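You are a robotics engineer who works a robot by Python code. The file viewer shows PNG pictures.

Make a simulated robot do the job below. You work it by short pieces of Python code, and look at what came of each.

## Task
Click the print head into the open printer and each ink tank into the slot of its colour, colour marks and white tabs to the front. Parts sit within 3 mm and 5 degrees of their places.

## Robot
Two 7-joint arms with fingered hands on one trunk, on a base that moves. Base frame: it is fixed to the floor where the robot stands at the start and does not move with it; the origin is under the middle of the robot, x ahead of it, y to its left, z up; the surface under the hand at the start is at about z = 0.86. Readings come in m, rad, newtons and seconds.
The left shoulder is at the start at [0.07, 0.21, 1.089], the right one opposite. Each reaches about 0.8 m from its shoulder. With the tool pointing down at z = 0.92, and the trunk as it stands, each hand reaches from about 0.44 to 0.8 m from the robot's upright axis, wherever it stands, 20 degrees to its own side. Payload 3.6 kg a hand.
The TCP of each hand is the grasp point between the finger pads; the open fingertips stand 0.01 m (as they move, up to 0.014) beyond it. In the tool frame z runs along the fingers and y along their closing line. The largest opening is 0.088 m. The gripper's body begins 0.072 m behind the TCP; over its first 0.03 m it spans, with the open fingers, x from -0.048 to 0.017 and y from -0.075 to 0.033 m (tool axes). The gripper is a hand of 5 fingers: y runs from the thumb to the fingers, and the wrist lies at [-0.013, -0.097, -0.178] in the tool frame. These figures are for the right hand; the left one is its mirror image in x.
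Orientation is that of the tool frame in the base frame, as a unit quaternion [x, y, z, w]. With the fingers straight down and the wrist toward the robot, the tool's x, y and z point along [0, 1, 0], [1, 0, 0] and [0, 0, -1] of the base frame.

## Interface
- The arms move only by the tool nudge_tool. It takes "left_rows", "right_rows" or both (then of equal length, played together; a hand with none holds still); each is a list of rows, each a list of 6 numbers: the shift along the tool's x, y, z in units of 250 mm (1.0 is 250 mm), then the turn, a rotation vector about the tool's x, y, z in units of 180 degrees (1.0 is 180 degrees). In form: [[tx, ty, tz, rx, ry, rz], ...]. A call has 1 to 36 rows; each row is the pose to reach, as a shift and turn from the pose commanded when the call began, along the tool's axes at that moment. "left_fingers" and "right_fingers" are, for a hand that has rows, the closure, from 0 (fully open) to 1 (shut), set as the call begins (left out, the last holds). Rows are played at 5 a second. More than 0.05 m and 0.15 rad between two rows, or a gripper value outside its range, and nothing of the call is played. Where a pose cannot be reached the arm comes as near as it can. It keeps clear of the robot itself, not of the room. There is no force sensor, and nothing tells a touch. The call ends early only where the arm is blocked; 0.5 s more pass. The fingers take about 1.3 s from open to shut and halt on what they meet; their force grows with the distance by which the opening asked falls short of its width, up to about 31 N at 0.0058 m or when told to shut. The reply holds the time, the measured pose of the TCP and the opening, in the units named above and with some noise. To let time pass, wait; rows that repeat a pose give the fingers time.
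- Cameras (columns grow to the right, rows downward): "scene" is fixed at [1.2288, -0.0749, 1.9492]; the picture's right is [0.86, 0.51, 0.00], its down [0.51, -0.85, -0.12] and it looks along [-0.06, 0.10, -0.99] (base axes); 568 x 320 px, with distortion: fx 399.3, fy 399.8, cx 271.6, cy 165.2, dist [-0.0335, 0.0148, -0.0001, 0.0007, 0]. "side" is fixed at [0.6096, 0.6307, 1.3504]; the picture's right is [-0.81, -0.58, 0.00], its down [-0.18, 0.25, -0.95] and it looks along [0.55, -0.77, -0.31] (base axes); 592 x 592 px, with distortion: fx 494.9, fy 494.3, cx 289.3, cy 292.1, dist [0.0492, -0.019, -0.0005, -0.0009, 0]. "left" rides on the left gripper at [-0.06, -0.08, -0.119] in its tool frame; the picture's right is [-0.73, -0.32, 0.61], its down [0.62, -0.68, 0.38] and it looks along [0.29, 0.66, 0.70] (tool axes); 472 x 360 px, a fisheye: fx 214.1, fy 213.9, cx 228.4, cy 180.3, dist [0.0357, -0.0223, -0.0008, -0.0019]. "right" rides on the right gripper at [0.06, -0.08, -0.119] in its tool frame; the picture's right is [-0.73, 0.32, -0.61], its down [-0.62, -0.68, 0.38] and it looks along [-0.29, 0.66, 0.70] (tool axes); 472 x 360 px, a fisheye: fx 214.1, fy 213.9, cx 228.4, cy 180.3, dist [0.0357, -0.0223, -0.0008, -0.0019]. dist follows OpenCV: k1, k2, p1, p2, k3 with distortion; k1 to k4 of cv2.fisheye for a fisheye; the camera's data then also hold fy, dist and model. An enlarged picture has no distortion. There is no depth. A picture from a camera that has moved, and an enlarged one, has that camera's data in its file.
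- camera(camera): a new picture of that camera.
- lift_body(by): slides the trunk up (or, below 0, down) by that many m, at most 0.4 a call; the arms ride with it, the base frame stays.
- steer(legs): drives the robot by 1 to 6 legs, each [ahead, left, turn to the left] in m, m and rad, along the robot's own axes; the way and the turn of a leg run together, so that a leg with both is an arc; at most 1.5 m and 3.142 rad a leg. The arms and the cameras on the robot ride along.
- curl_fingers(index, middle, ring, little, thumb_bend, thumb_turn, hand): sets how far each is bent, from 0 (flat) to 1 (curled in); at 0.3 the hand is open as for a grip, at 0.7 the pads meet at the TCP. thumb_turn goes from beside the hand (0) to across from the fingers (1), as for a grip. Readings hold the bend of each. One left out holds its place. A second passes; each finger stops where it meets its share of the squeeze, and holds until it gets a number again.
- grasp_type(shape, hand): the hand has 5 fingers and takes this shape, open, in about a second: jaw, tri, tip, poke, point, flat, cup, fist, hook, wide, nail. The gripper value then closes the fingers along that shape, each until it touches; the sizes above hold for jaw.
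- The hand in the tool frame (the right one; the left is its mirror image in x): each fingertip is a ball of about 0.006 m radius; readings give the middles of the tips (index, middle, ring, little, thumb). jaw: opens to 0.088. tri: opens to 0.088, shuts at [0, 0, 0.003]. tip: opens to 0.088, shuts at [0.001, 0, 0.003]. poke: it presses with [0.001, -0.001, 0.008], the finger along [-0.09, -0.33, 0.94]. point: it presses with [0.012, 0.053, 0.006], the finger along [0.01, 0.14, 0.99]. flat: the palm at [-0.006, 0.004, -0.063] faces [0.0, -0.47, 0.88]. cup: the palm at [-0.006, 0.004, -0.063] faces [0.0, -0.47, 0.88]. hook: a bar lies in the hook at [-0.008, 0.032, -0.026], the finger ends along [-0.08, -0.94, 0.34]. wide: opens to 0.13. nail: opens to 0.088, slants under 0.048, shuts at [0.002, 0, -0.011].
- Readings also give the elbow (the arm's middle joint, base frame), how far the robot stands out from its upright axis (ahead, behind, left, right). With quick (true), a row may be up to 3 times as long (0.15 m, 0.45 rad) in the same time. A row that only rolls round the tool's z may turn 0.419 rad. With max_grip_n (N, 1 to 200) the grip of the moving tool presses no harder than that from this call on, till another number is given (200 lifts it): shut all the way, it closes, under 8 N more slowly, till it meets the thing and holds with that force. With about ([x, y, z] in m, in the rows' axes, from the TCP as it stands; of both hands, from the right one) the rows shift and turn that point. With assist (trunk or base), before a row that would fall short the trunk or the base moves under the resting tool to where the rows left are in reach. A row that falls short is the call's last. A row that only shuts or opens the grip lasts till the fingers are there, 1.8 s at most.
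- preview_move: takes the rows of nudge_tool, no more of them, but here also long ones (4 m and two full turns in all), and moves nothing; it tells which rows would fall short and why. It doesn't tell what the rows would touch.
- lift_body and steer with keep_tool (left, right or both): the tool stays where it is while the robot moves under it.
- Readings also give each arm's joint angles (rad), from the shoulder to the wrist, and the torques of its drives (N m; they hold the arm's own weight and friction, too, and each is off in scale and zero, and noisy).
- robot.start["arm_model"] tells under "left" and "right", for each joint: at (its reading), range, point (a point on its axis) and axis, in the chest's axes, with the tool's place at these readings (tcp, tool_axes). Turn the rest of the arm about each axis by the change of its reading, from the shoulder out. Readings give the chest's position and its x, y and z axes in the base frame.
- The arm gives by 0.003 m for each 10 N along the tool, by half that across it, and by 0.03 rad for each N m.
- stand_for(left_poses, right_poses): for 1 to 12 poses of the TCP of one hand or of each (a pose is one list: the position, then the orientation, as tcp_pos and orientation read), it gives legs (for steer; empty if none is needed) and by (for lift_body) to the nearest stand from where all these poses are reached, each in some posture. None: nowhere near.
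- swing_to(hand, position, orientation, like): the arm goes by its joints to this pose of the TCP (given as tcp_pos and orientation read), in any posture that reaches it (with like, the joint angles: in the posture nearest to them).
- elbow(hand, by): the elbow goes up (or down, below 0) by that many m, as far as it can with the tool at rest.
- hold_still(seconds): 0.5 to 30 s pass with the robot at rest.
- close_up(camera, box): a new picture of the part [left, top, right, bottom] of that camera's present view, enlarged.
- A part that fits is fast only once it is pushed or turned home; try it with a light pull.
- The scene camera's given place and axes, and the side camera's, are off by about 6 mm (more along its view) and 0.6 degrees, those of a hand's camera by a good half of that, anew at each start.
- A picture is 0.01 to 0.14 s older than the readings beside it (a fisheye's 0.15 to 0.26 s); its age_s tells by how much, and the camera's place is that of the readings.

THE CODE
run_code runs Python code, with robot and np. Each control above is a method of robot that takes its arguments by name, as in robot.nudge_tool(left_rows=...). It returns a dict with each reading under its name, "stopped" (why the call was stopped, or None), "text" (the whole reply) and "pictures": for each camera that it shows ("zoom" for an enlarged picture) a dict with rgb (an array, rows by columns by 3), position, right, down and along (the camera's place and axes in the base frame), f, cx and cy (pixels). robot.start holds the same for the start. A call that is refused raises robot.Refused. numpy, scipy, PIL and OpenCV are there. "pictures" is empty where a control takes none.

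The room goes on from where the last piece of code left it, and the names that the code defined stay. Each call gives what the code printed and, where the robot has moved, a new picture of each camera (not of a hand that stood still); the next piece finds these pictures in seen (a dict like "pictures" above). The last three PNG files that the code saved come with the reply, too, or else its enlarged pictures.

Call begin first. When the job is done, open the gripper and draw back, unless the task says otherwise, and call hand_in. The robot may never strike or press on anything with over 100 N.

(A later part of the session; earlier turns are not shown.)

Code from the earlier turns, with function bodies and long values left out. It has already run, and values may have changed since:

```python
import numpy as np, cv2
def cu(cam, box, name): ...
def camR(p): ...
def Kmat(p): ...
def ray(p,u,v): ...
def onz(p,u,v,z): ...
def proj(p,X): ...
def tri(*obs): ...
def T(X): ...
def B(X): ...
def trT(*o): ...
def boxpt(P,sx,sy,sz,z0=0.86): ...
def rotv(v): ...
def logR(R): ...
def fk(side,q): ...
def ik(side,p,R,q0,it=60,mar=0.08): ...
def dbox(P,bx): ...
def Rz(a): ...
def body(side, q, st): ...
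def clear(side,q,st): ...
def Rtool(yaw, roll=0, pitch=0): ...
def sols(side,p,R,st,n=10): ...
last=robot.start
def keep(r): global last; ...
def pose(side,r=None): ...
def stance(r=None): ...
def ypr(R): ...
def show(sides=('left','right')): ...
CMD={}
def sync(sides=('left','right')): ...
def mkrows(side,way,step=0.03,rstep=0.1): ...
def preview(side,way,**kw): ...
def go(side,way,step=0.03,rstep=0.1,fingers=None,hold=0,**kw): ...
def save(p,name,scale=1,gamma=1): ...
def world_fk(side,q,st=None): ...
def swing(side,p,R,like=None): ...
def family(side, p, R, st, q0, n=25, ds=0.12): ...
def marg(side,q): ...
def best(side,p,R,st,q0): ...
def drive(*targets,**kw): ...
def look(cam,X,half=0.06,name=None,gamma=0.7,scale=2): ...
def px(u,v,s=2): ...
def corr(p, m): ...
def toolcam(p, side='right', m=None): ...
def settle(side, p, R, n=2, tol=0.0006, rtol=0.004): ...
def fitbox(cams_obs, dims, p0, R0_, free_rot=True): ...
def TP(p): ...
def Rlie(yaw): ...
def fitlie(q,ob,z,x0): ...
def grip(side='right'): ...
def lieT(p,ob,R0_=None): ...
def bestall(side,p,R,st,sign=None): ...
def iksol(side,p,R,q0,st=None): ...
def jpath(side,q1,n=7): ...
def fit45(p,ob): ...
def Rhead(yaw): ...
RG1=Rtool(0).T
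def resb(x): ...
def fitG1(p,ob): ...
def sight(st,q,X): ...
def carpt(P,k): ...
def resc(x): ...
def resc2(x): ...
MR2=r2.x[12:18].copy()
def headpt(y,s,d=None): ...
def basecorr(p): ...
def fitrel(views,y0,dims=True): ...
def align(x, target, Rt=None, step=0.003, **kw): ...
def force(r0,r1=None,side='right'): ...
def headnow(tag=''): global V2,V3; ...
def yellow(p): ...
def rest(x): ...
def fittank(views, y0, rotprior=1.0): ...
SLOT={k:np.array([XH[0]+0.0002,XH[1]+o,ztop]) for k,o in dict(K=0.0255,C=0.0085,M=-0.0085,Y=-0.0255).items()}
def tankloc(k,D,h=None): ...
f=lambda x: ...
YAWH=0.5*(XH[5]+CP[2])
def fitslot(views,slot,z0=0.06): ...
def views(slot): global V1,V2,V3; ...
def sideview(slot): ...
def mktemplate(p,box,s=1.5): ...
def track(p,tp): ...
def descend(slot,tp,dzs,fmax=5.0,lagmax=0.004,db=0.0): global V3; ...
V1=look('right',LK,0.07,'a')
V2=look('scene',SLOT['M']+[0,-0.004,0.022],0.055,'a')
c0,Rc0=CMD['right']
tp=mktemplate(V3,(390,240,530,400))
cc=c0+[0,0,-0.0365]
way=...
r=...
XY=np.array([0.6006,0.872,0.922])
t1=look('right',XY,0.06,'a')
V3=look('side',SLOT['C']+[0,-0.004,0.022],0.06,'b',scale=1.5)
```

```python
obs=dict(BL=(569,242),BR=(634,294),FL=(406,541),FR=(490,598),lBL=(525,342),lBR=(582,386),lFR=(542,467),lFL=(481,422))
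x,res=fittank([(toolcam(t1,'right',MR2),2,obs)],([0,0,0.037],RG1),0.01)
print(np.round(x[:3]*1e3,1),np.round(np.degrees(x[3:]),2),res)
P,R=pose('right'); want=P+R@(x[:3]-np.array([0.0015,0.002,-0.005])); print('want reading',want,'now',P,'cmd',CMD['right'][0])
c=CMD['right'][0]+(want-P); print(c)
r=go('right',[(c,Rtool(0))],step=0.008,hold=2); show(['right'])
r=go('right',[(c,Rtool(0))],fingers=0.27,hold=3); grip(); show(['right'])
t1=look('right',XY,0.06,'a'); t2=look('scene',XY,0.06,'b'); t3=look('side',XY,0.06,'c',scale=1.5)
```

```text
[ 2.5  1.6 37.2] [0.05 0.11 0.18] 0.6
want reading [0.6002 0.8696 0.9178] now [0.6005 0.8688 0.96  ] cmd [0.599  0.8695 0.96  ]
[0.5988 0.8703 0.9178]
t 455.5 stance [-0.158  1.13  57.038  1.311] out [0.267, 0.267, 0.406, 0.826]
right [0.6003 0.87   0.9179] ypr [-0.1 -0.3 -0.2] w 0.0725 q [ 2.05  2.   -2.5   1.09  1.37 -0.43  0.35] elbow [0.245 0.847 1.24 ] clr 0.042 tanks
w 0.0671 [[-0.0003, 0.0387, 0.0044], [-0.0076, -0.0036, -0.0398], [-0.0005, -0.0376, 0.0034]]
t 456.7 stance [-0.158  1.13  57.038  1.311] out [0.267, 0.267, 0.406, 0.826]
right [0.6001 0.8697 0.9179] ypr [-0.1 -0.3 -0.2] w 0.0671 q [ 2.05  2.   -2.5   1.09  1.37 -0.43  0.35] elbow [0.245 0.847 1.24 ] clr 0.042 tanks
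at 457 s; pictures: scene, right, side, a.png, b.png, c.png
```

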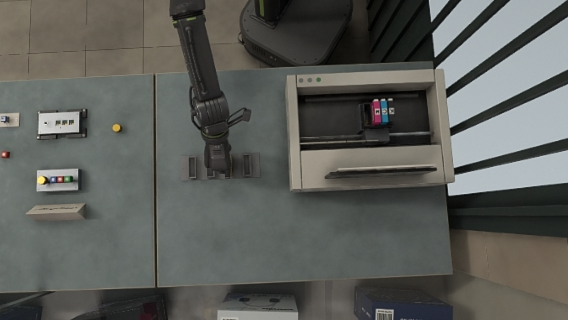

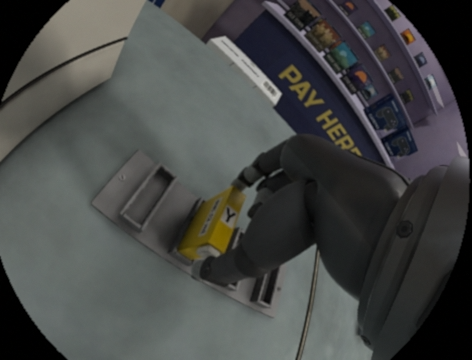

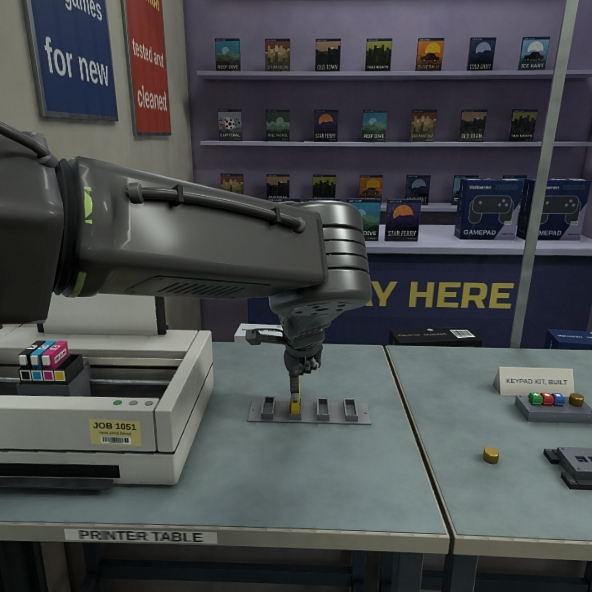

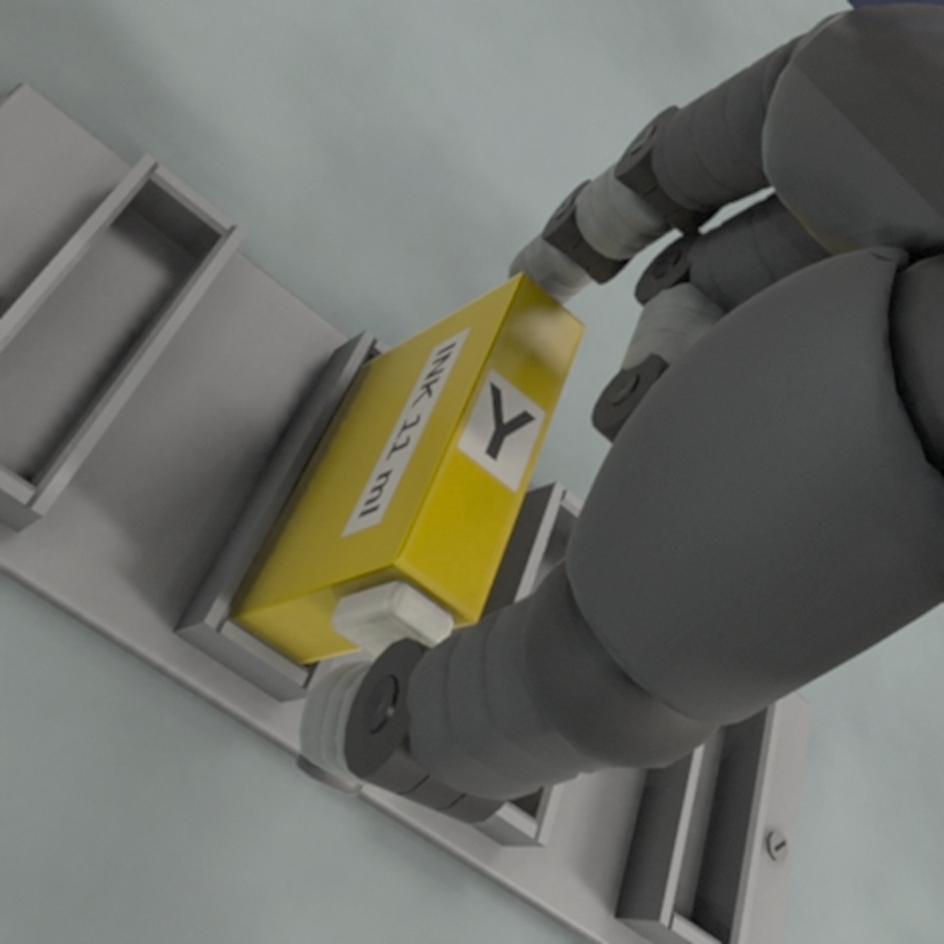

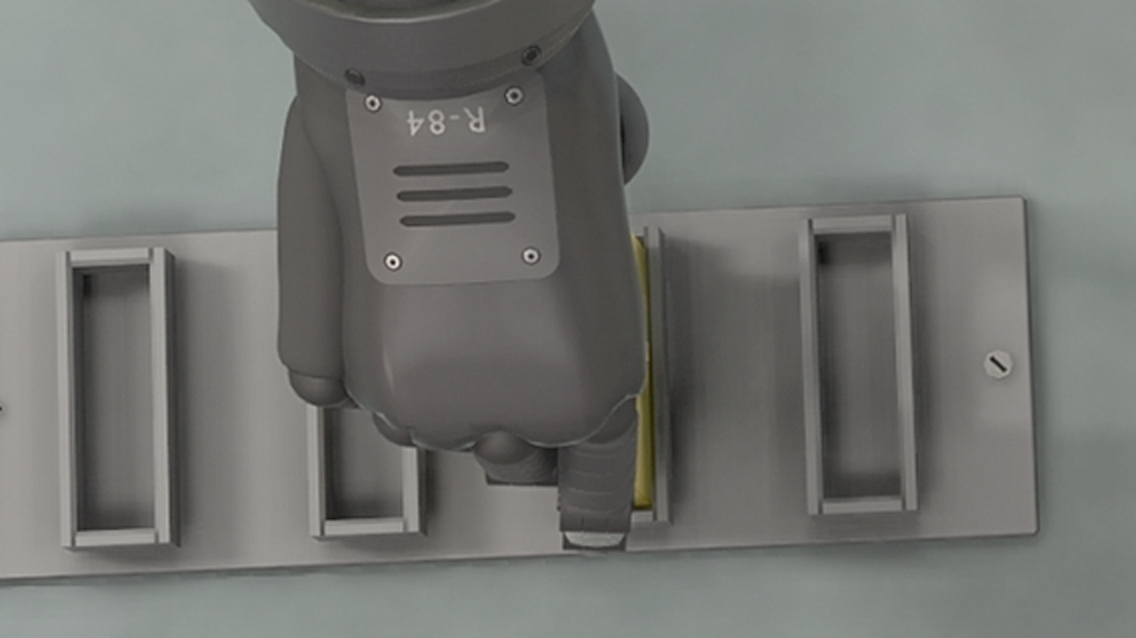

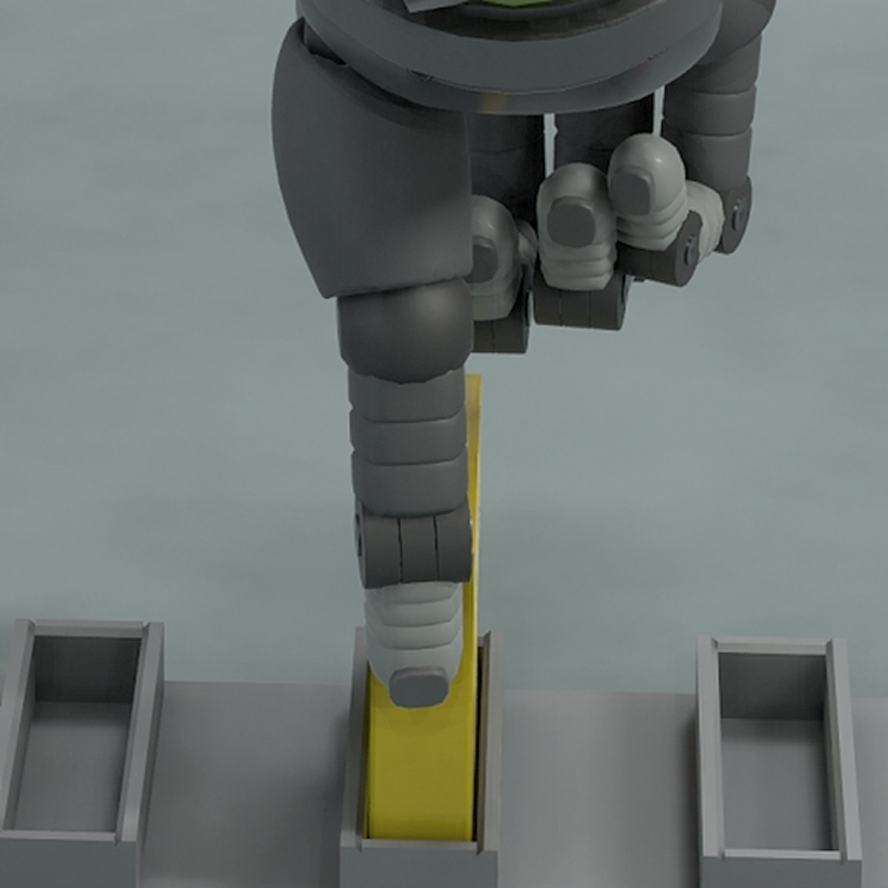

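```python
c=np.array([0.5990,0.8692,0.917])
r=go('right',[(c,Rtool(0))],step=0.003,hold=2); show(['right'])
r=go('right',[(c,Rtool(0))],fingers=1.0,hold=7,max_grip_n=9); grip(); show(['right'])
r=go('right',[(c+[0,0,0.007],Rtool(0))],step=0.002,hold=1); grip()
t1=look('right',XY,0.06,'a'); t3=look('side',XY,0.06,'c',scale=1.5)
```

```text
t 457.4 stance [-0.158  1.13  57.038  1.311] out [0.267, 0.267, 0.406, 0.826]
right [0.6008 0.8694 0.9164] ypr [-0.1 -0.3 -0.2] w 0.0671 q [ 2.06  2.   -2.5   1.08  1.37 -0.42  0.35] elbow [0.246 0.851 1.237] clr 0.041 tanks
w 0.0526 [[0.0, 0.0321, 0.0032], [-0.0074, -0.0021, -0.0496], [0.0, -0.0318, 0.0026]]
t 460.0 stance [-0.158  1.13  57.038  1.311] out [0.267, 0.267, 0.406, 0.826]
right [0.601  0.8695 0.9163] ypr [-0.1 -0.3 -0.2] w 0.0526 q [ 2.06  2.   -2.5   1.08  1.37 -0.42  0.35] elbow [0.246 0.851 1.237] clr 0.041 tanks
w 0.0526 [[0.0, 0.0321, 0.0032], [-0.0074, -0.0021, -0.0496], [0.0, -0.0318, 0.0026]]
at 461 s; pictures: scene, right, side, a.png, c.png
```

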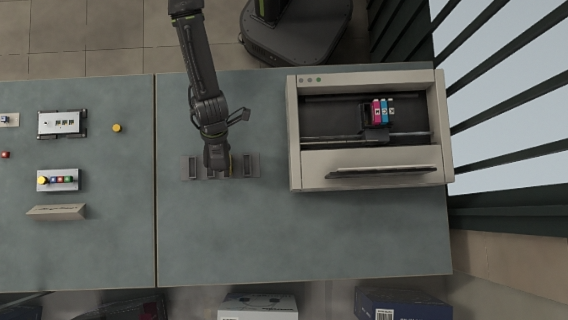

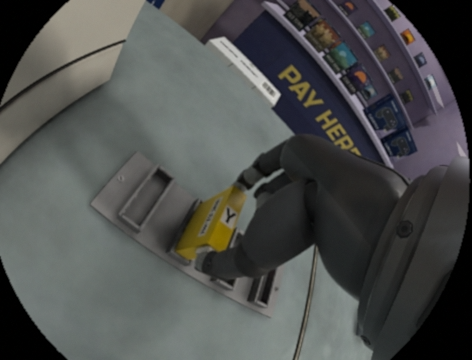

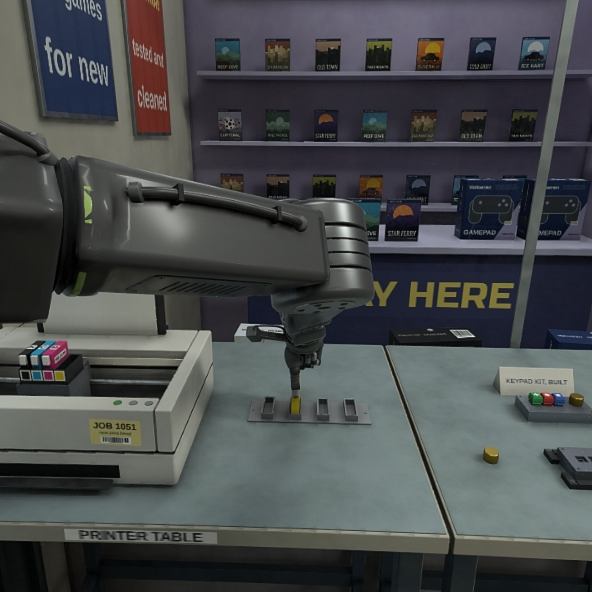

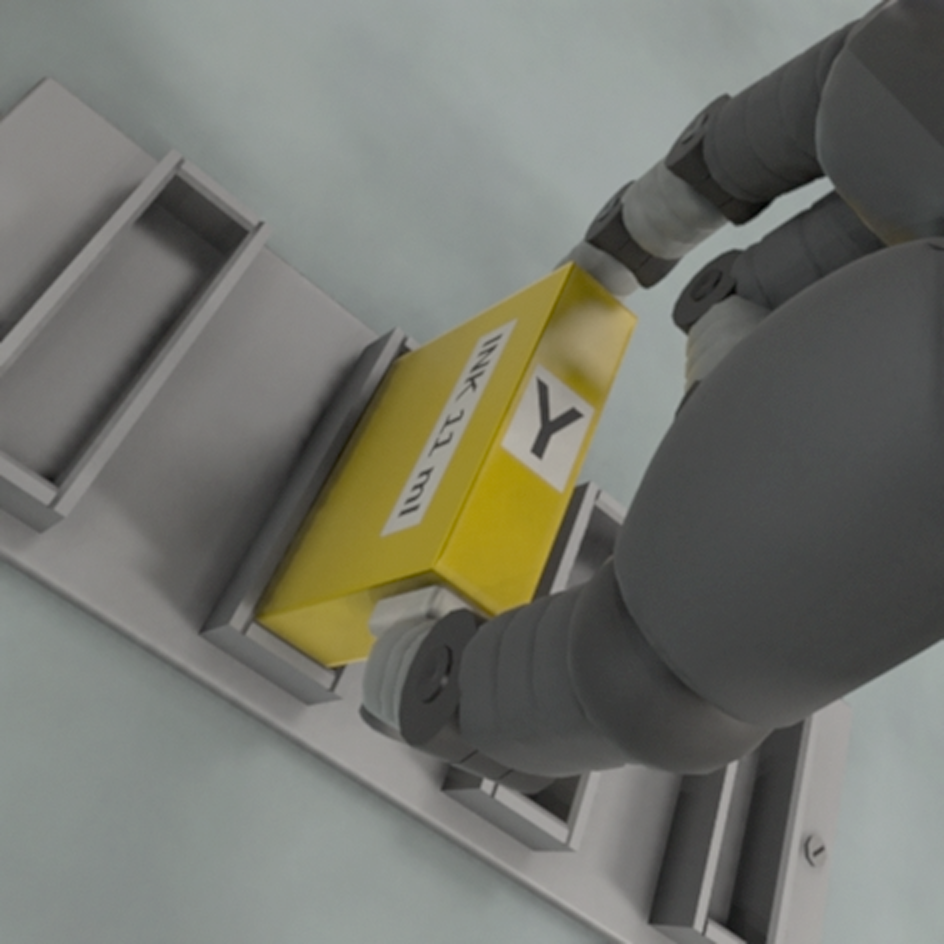

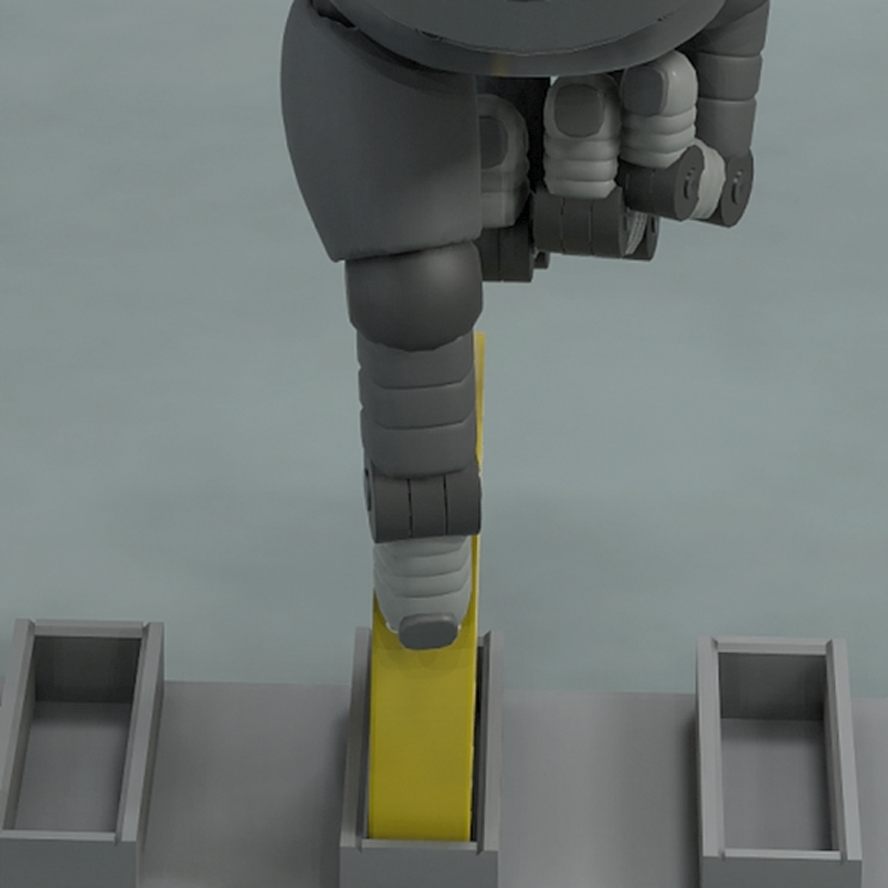

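```python
r=go('right',[(c+[0,0,0.035],Rtool(0))],step=0.004); grip()
r=go('right',[((0.59,0.875,1.005),Rtool(0))],step=0.01,hold=1); grip(); show(['right'])
bY=SLOT['Y'][1]
way=[((0.56,0.93,1.062),Rtool(0)),((0.507,1.06,1.07),Rtool(0)),((0.507,1.17,1.07),Rtool(0)),((0.507,bY-0.008,1.066),Rtool(0))]
r=preview('right',way+[((0.507,bY-0.002,1.012),Rtool(0))],step=0.03)
assert 'short' not in r['text'].split('\n')[0] and last['right_gripper_width']>0.048
r=go('right',way[:2],step=0.014); grip()
r=go('right',way[2:],step=0.012,hold=1); grip(); show(['right'])
r=go('right',[((0.507,bY-0.003,1.060),Rtool(0))],step=0.003,hold=2); show(['right'])
views('Y')
```

```text
w 0.0528 [[0.0, 0.0321, 0.0032], [-0.0074, -0.0021, -0.0496], [0.0, -0.0318, 0.0026]]
w 0.0528 [[0.0, 0.0321, 0.0032], [-0.0074, -0.0021, -0.0496], [0.0, -0.0318, 0.0026]]
t 464.7 stance [-0.159  1.13  57.038  1.311] out [0.267, 0.267, 0.406, 0.815]
right [0.5902 0.8735 1.005 ] ypr [-0.1 -0.3 -0.2] w 0.0528 q [ 1.77  2.1  -2.03  1.35  1.26 -0.66  0.43] elbow [0.216 0.816 1.269] clr 0.13 tanks
every row is in reach
right fingertips at the last pose, as now bent (base frame): [[1.323, 0.223, 1.007], [1.299, 0.247, 1.059], [1.286, 0.241, 1.065], [1.277, 0.237, 1.069], [1.288, 0.276, 1.007]]
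w 0.0508 [[0.0, 0.0321, 0.0032], [-0.0074, -0.0021, -0.0496], [-0.0003, -0.0319, 0.0019]]
w 0.0509 [[0.0, 0.0321, 0.0032], [-0.0074, -0.0021, -0.0496], [-0.0003, -0.0319, 0.0019]]
t 473.0 stance [-0.159  1.132 57.038  1.31 ] out [0.475, 0.267, 0.406, 0.579]
right [0.5089 1.2236 1.0646] ypr [-0.1 -0.3 -0.2] w 0.0509 q [ 1.69  1.56 -1.91  1.94  0.83 -1.3   1.55] elbow [0.329 0.936 1.304] clr 0.093 paper
t 474.1 stance [-0.159  1.133 57.038  1.31 ] out [0.48, 0.267, 0.406, 0.578]
right [0.5086 1.2281 1.0588] ypr [-0.1 -0.3 -0.2] w 0.0509 q [ 1.67  1.53 -1.92  1.92  0.82 -1.29  1.57] elbow [0.331 0.941 1.305] clr 0.091 paper
at 474 s; pictures: scene, right, side, a.png, b.png, c.png
```

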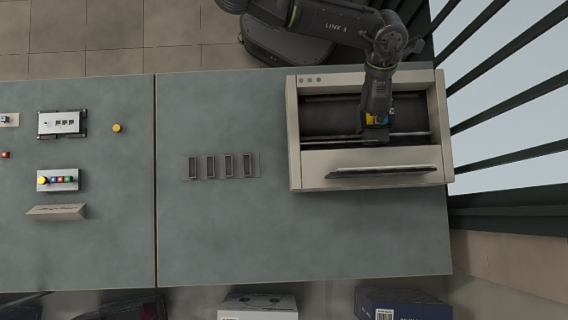

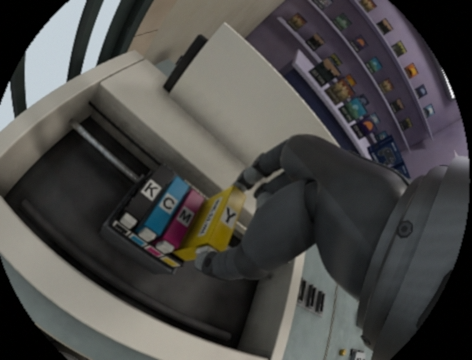

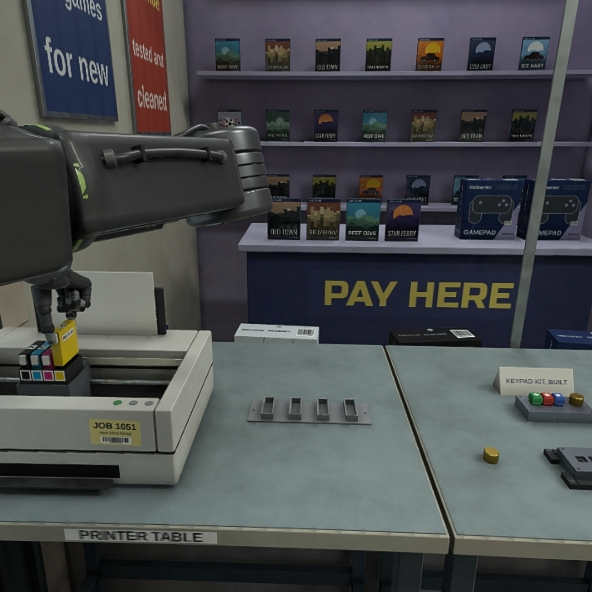

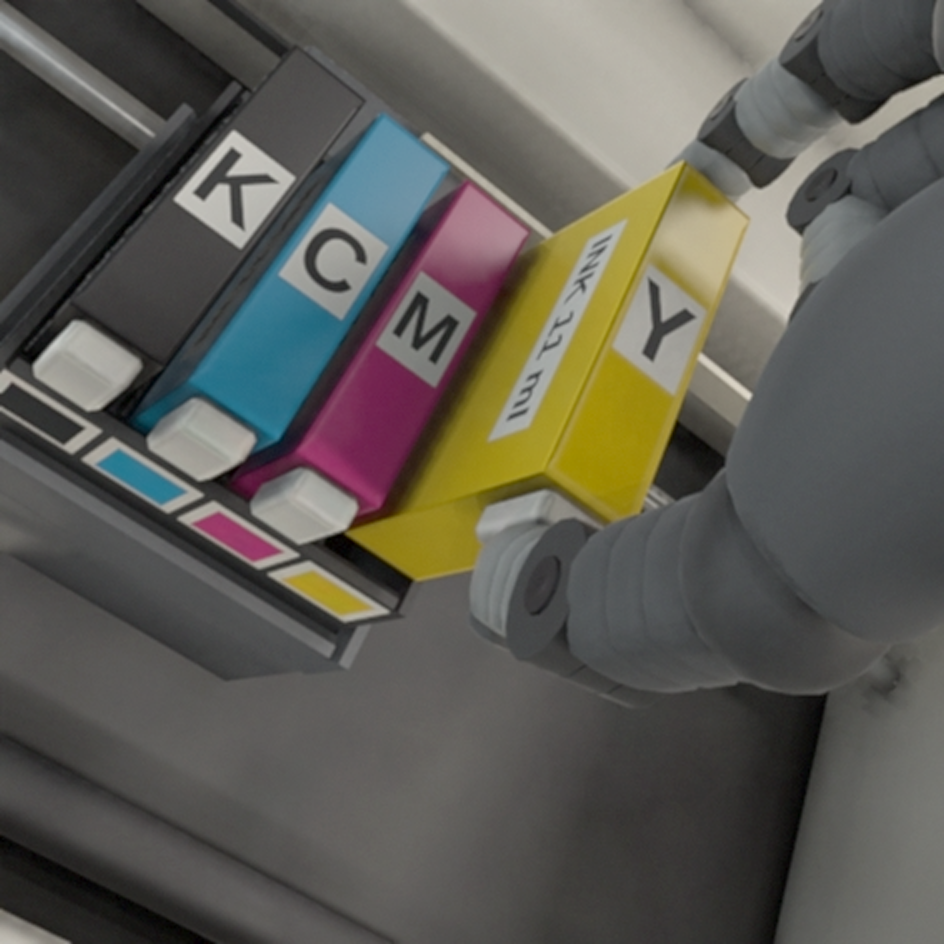

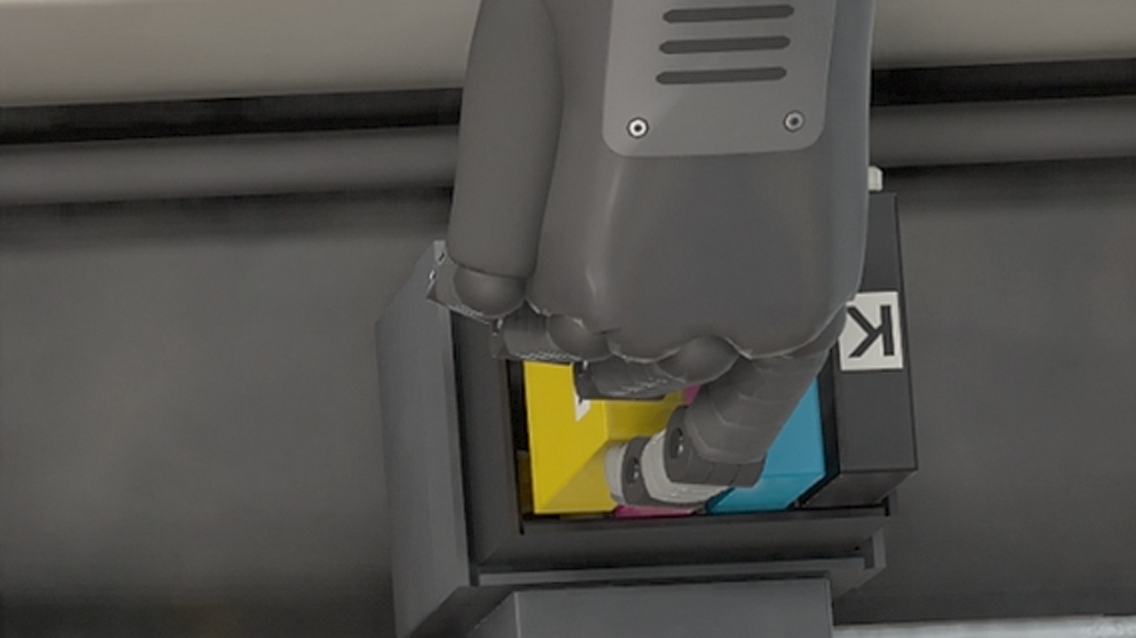

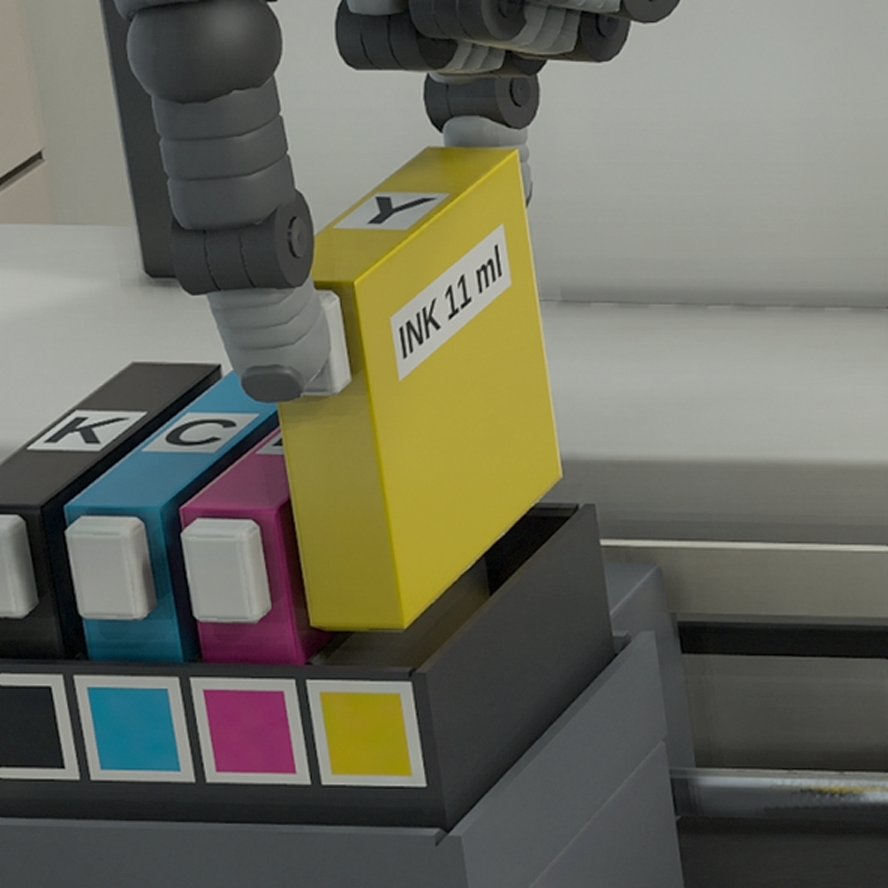

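```python
hSY=dict(BR=(511,536),BL=(898,516)); hDY=dict(FR=(426,674),BR=(595,505))
x=fitslot([(V1,2,dict(FR=(402,616),BL=(237,81)),dict(BL=(684,162),BR=(749,219),FL=(545,471),lBL=(649,263),lBR=(707,310),lFR=(673,397),lFL=(612,346),bFL=(345,534),bFR=(415,581))),
 (V2,2,hSY,dict(bBR=(535,514),bBL=(613,510))),
 (V3,1.5,hDY,dict(BL=(428,147),BR=(516,149),FR=(354,283),bFL=(311,626),bFR=(404,629),bBR=(562,475)))],'Y',0.06)
x2=fitslot([(V2,2,hSY,dict(bBR=(535,514),bBL=(613,510))),
 (V3,1.5,hDY,dict(BL=(428,147),BR=(516,149),FR=(354,283),bFL=(311,626),bFR=(404,629),bBR=(562,475)))],'Y',0.06)
xh=(x+x2)/2
r=align(xh,SLOT['Y']+[0,0,0.0025],Rz(YAWH)); show(['right'])
views('Y')
```

```text
Y bottom offset (mm) [0.26 0.34 5.59] turn deg [ 0.26 -0.63 -0.46] max res 3.0 at 0
Y bottom offset (mm) [0.56 0.68 5.4 ] turn deg [ 0.36 -0.78 -0.69] max res 2.0 at 19
t 475.0 stance [-0.159  1.133 57.038  1.31 ] out [0.479, 0.267, 0.406, 0.578]
right [0.5083 1.2279 1.0566] ypr [ 0.5 -0.4  0.6] w 0.0509 q [ 1.67  1.54 -1.92  1.92  0.83 -1.27  1.55] elbow [0.331 0.943 1.304] clr 0.09 paper
at 475 s; pictures: scene, side, a.png, b.png, c.png
```

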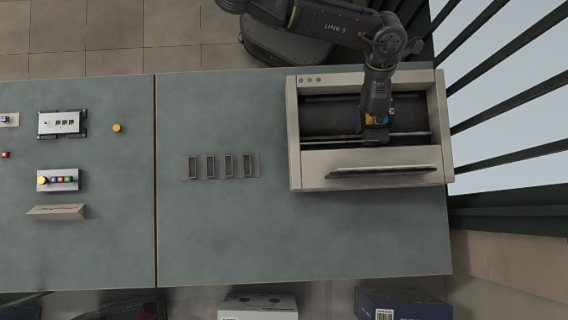

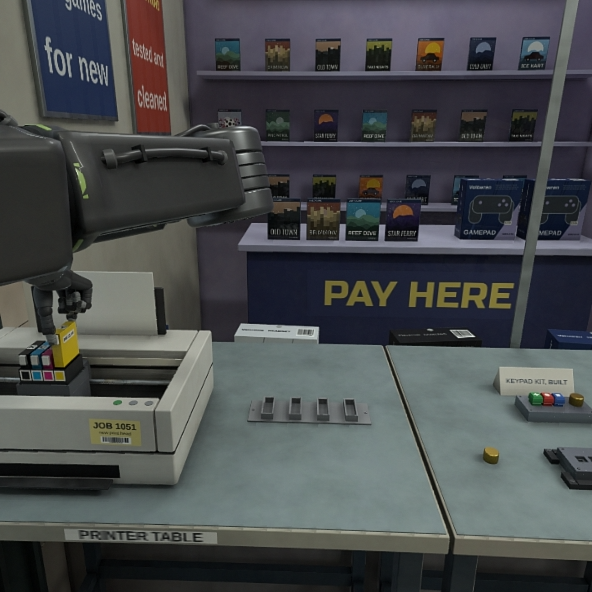

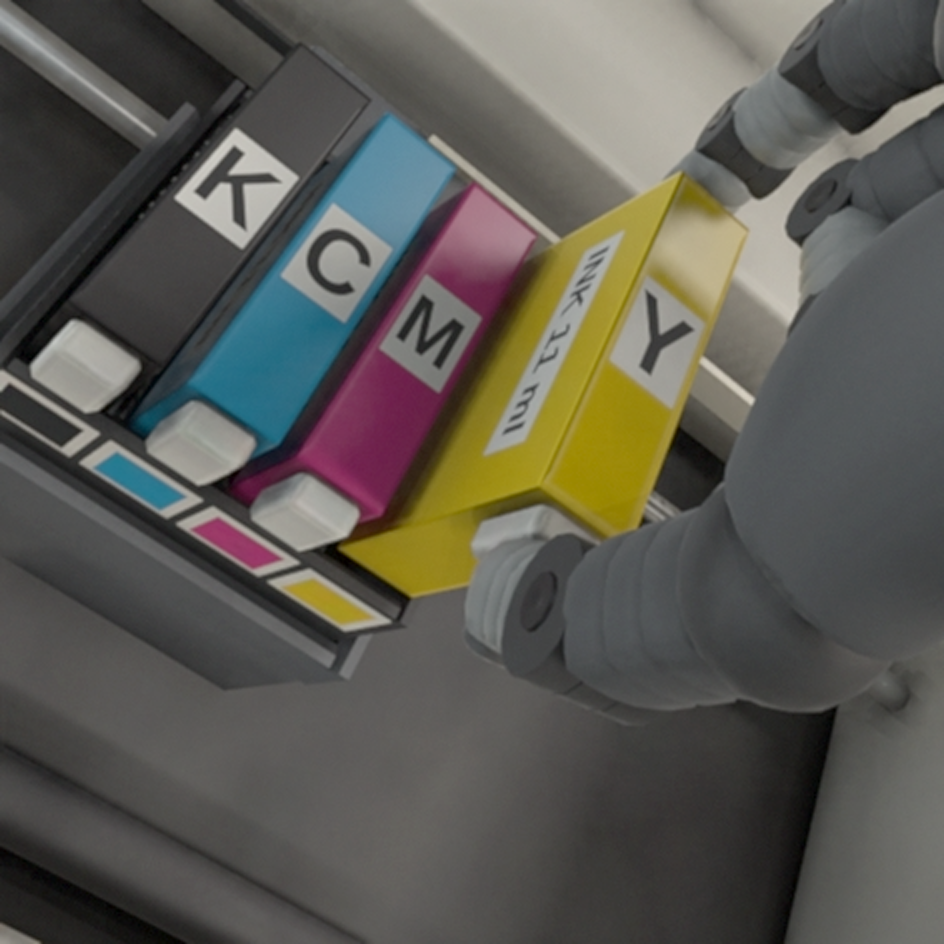

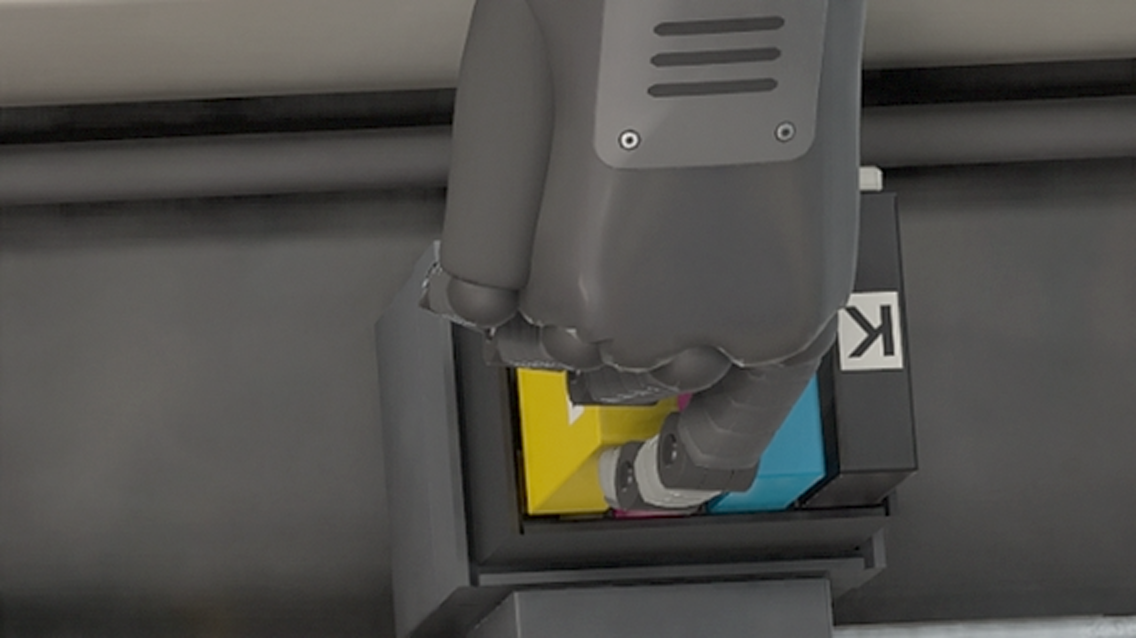

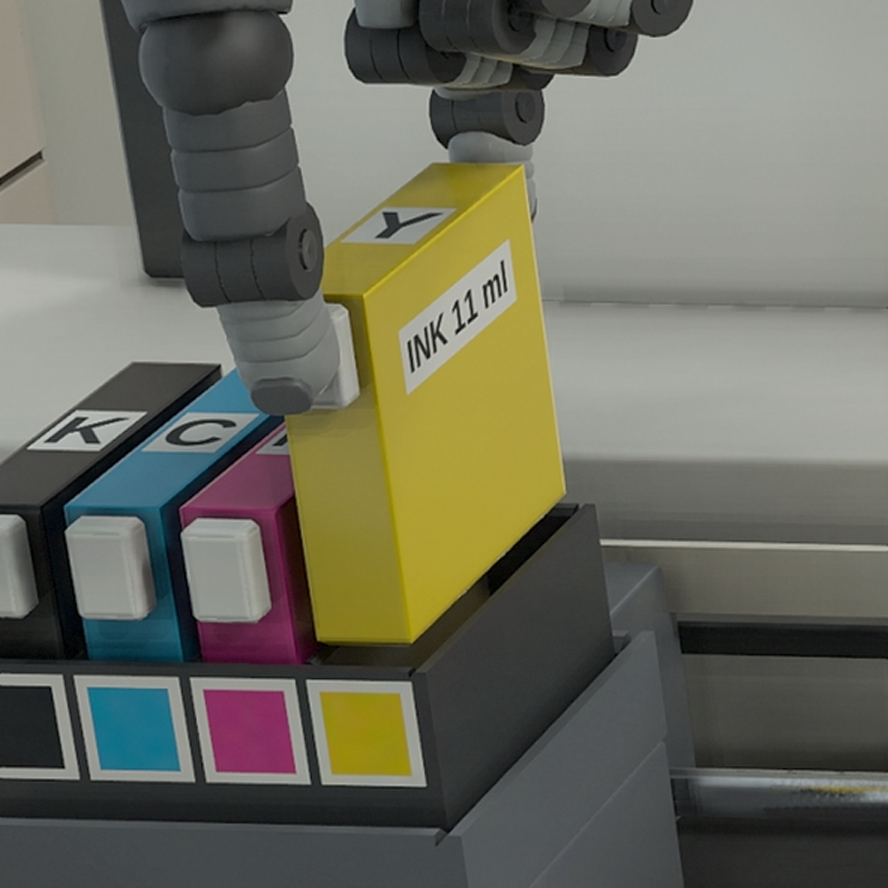

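```python
o2=dict(bBR=(529,514),bBL=(607,510)); o3=dict(BL=(434,163),BR=(522,165),FR=(363,295),bFL=(318,640),bFR=(411,643),bBR=(566,494))
x=fitslot([(V1,2,dict(FR=(403,626),BL=(238,79)),dict(BL=(682,173),BR=(747,230),FL=(541,484),lBL=(646,275),lBR=(704,322),lFR=(670,410),lFL=(609,359),bFL=(339,549),bFR=(410,597))),(V2,2,hSY,o2),(V3,1.5,hDY,o3)],'Y',0.058)
x2=fitslot([(V2,2,hSY,o2),(V3,1.5,hDY,o3)],'Y',0.058)
xh=(x+x2)/2; xh[3:6]=np.array([0,0,YAWH])+0.5*(xh[3:6]-[0,0,YAWH])
assert np.abs(xh[:2]-SLOT['Y'][:2]).max()<0.001
r=align(xh,SLOT['Y']+[0,0,0.0013],Rz(YAWH)); show(['right'])
V3=sideview('Y'); c0,Rc0=CMD['right']; rref=last
tp=mktemplate(V3,(390,240,530,400))
save(V3,'b',1.5,0.7)
descend('Y',tp,[0.003,0.006,0.009,0.013,0.017,0.022],fmax=8.0)
```

```text
Y bottom offset (mm) [-0.28 -0.3   3.16] turn deg [0.2  0.25 0.01] max res 1.9 at 18
Y bottom offset (mm) [-0.06 -0.07  3.04] turn deg [ 0.24  0.18 -0.14] max res 1.4 at 25
t 475.7 stance [-0.159  1.133 57.038  1.31 ] out [0.48, 0.267, 0.406, 0.578]
right [0.509  1.2271 1.0544] ypr [ 0.5 -0.4  0.6] w 0.0509 q [ 1.66  1.53 -1.92  1.92  0.83 -1.27  1.56] elbow [0.332 0.943 1.307] clr 0.089 paper
cmd 3.0  tank down 2.8  side 0.3 mm  match 0.93 F [-0.9 -1.3  0.7] w 0.0509
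cmd 6.0  tank down 6.0  side 0.1 mm  match 0.91 F [-0.1 -0.8  0.2] w 0.0509
cmd 9.0  tank down 8.9  side -0.1 mm  match 0.87 F [ 0.3 -0.3  0. ] w 0.0509
cmd 13.0  tank down 12.5  side 0.5 mm  match 0.79 F [-0.1 -0.4 -2. ] w 0.0509
cmd 17.0  tank down 16.2  side 0.6 mm  match 0.77 F [-0.4 -0.8 -2.2] w 0.0509
cmd 22.0  tank down 19.9  side 0.5 mm  match 0.79 F [-1.7 -2.6 -1.9] w 0.0508
at 481 s; pictures: scene, right, side, b.png, c.png
```

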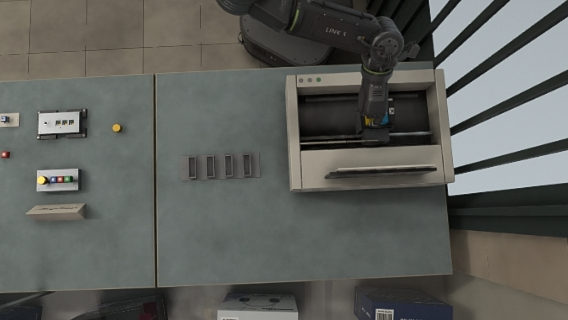

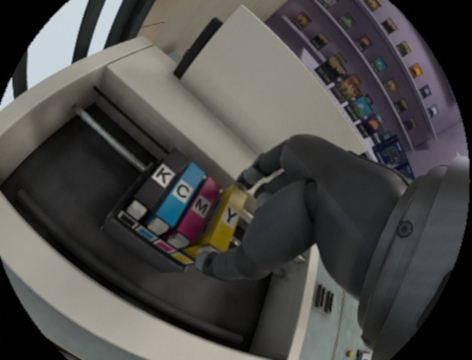

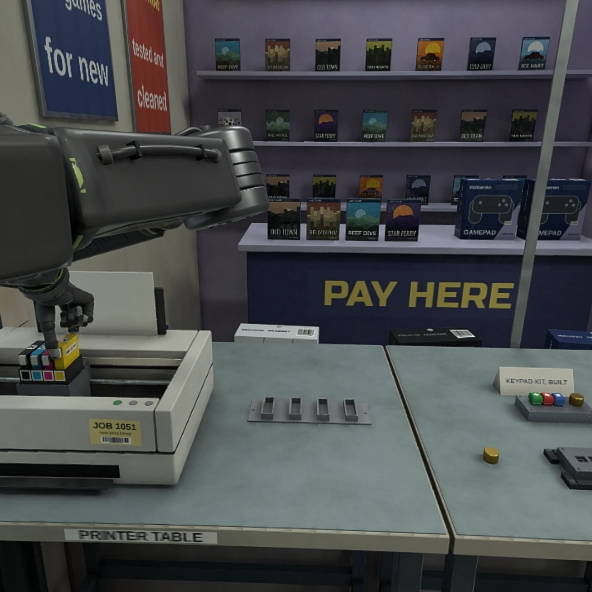

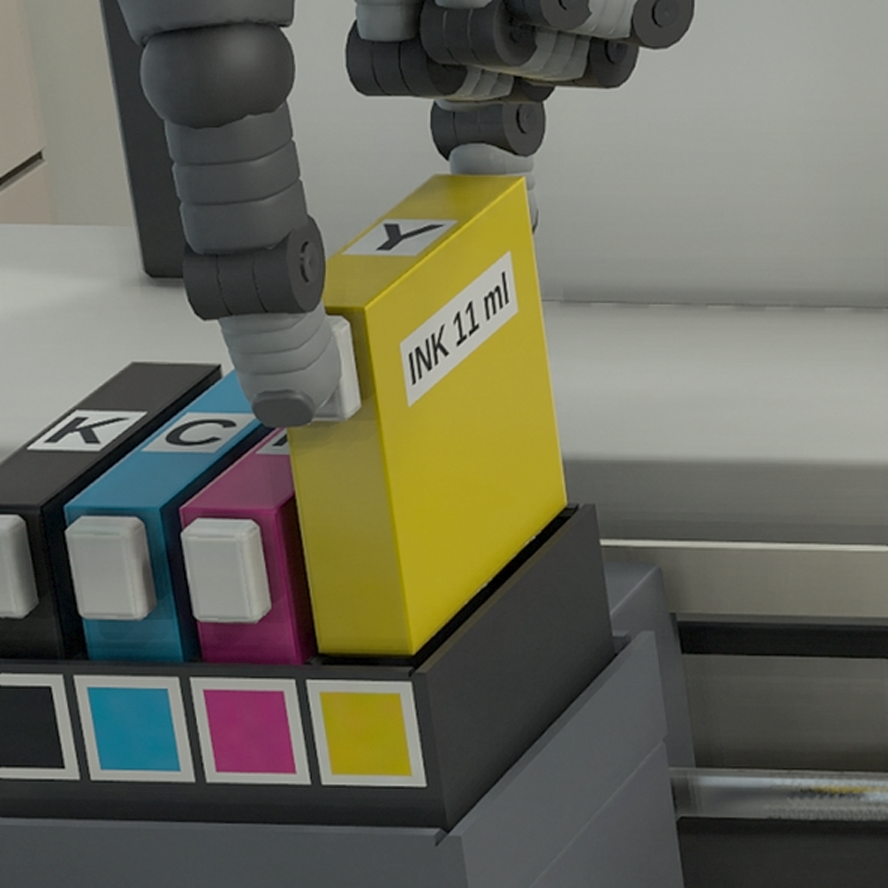

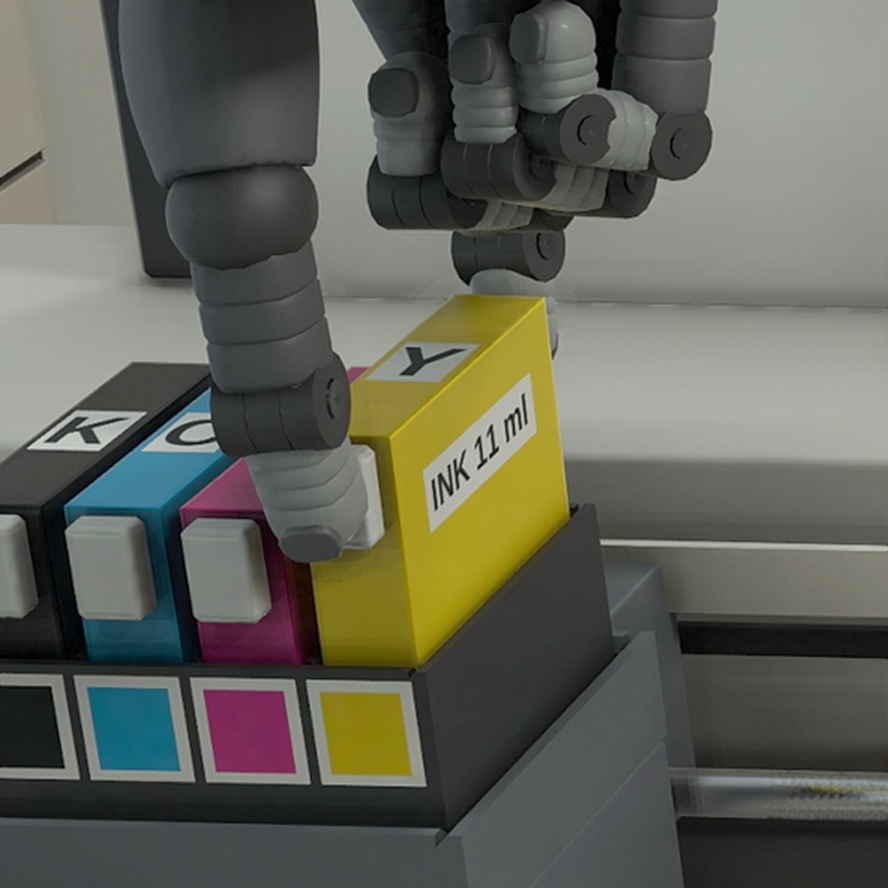

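```python
r=go('right',[(c0+[0,0,-0.022],Rc0)],fingers=1.0,hold=2,max_grip_n=18); grip()
descend('Y',tp,[0.026,0.030,0.033,0.036,0.039,0.042],fmax=20.0,lagmax=0.012)
```

```text
w 0.0477 [[0.0, 0.0321, 0.0032], [-0.0074, -0.0021, -0.0496], [-0.0003, -0.0312, 0.002]]
cmd 26.0  tank down 21.4  side 0.1 mm  match 0.86 F [ 0.3 -1.5 -8. ] w 0.0469
cmd 30.0  tank down 25.2  side 0.1 mm  match 0.74 F [-1.7 -2.5 -5.4] w 0.0468
cmd 33.0  tank down 29.0  side 0.3 mm  match 0.60 F [-1.8 -2.6 -5.9] w 0.0468
cmd 36.0  tank down 31.6  side 0.2 mm  match 0.52 F [-1.4 -2.6 -6.3] w 0.0468
cmd 39.0  tank down 31.8  side -0.1 mm  match 0.55 F [-1.4 -2.1 -9.2] w 0.0468
cmd 42.0  tank down 31.9  side -0.3 mm  match 0.55 F [ -1.5  -1.6 -15.7] w 0.0465
at 486 s; pictures: scene, right, side, c.png
```

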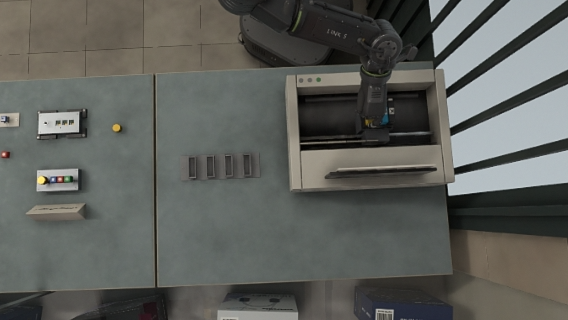

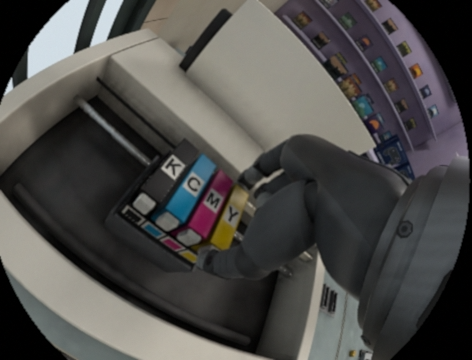

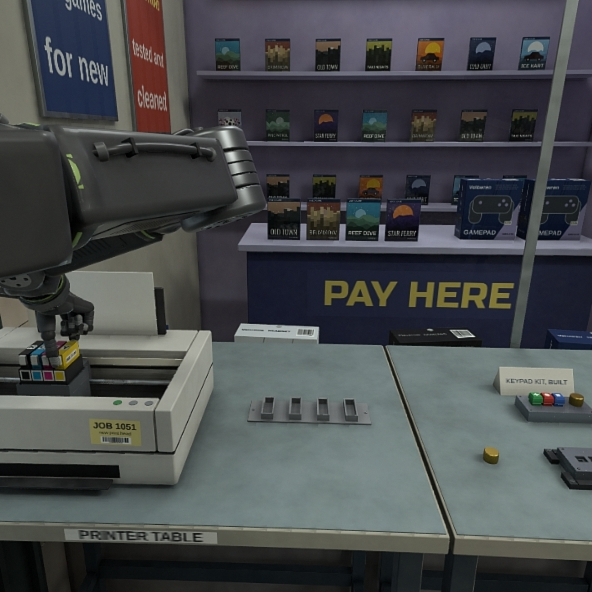

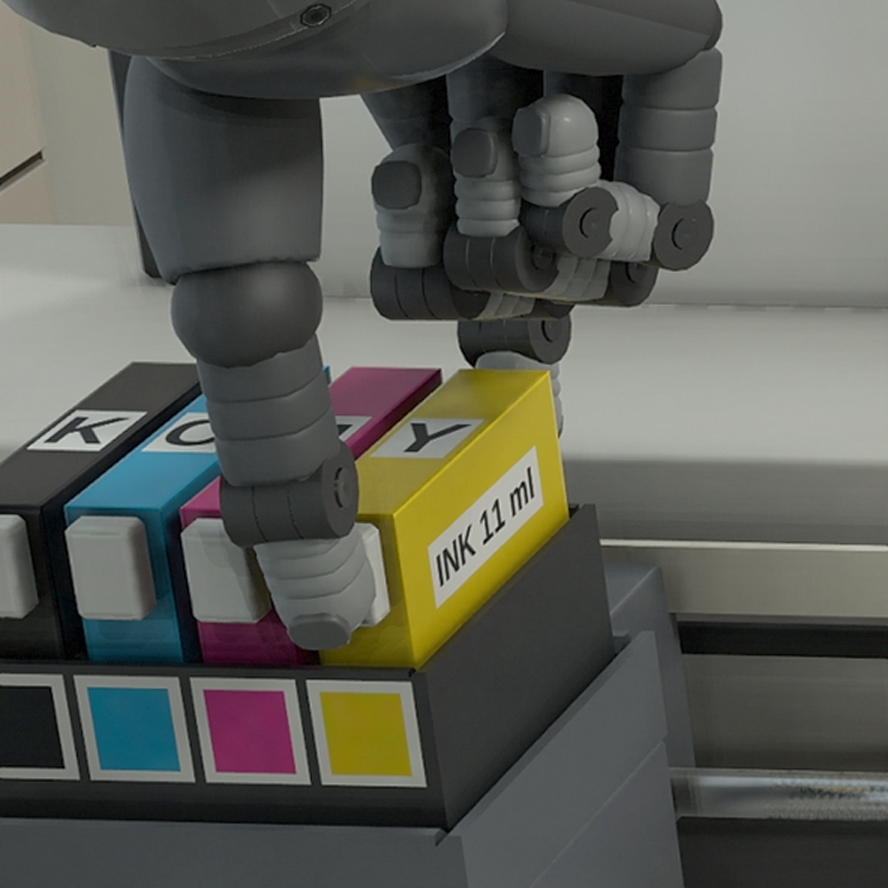

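```python
r=go('right',[(c0+[0,0,-0.042],Rc0)],fingers=1.0,hold=1,max_grip_n=21); grip()
descend('Y',tp,[0.0445,0.035,0.032,0.030],fmax=28.0,lagmax=0.017)
save(V3,'b',1.5,0.7)
descend('Y',tp,[0.038,0.044,0.036],fmax=28.0,lagmax=0.017)
```

```text
w 0.0466 [[0.0002, 0.0318, 0.0026], [-0.0074, -0.0021, -0.0496], [-0.0007, -0.0313, 0.0019]]
cmd 44.5  tank down 31.9  side -0.4 mm  match 0.57 F [ -2.1  -1.1 -19.9] w 0.0467
cmd 35.0  tank down 31.8  side -0.2 mm  match 0.55 F [-4.4 -5.9  0.9] w 0.0458
cmd 32.0  tank down 31.8  side 0.1 mm  match 0.55 F [-3.3 -6.4  7.1] w 0.0452
cmd 30.0  tank down 31.7  side 0.3 mm  match 0.56 F [-1.1 -5.3  8.7] w 0.0447
cmd 38.0  tank down 31.8  side 0.3 mm  match 0.56 F [-1.4 -3.2 -7. ] w 0.0447
cmd 44.0  tank down 32.0  side -0.0 mm  match 0.55 F [ -4.2  -5.9 -13.9] w 0.0452
cmd 36.0  tank down 32.0  side -0.0 mm  match 0.53 F [-2.5 -5.6  1.4] w 0.0452
at 493 s; pictures: scene, side, b.png, c.png
```

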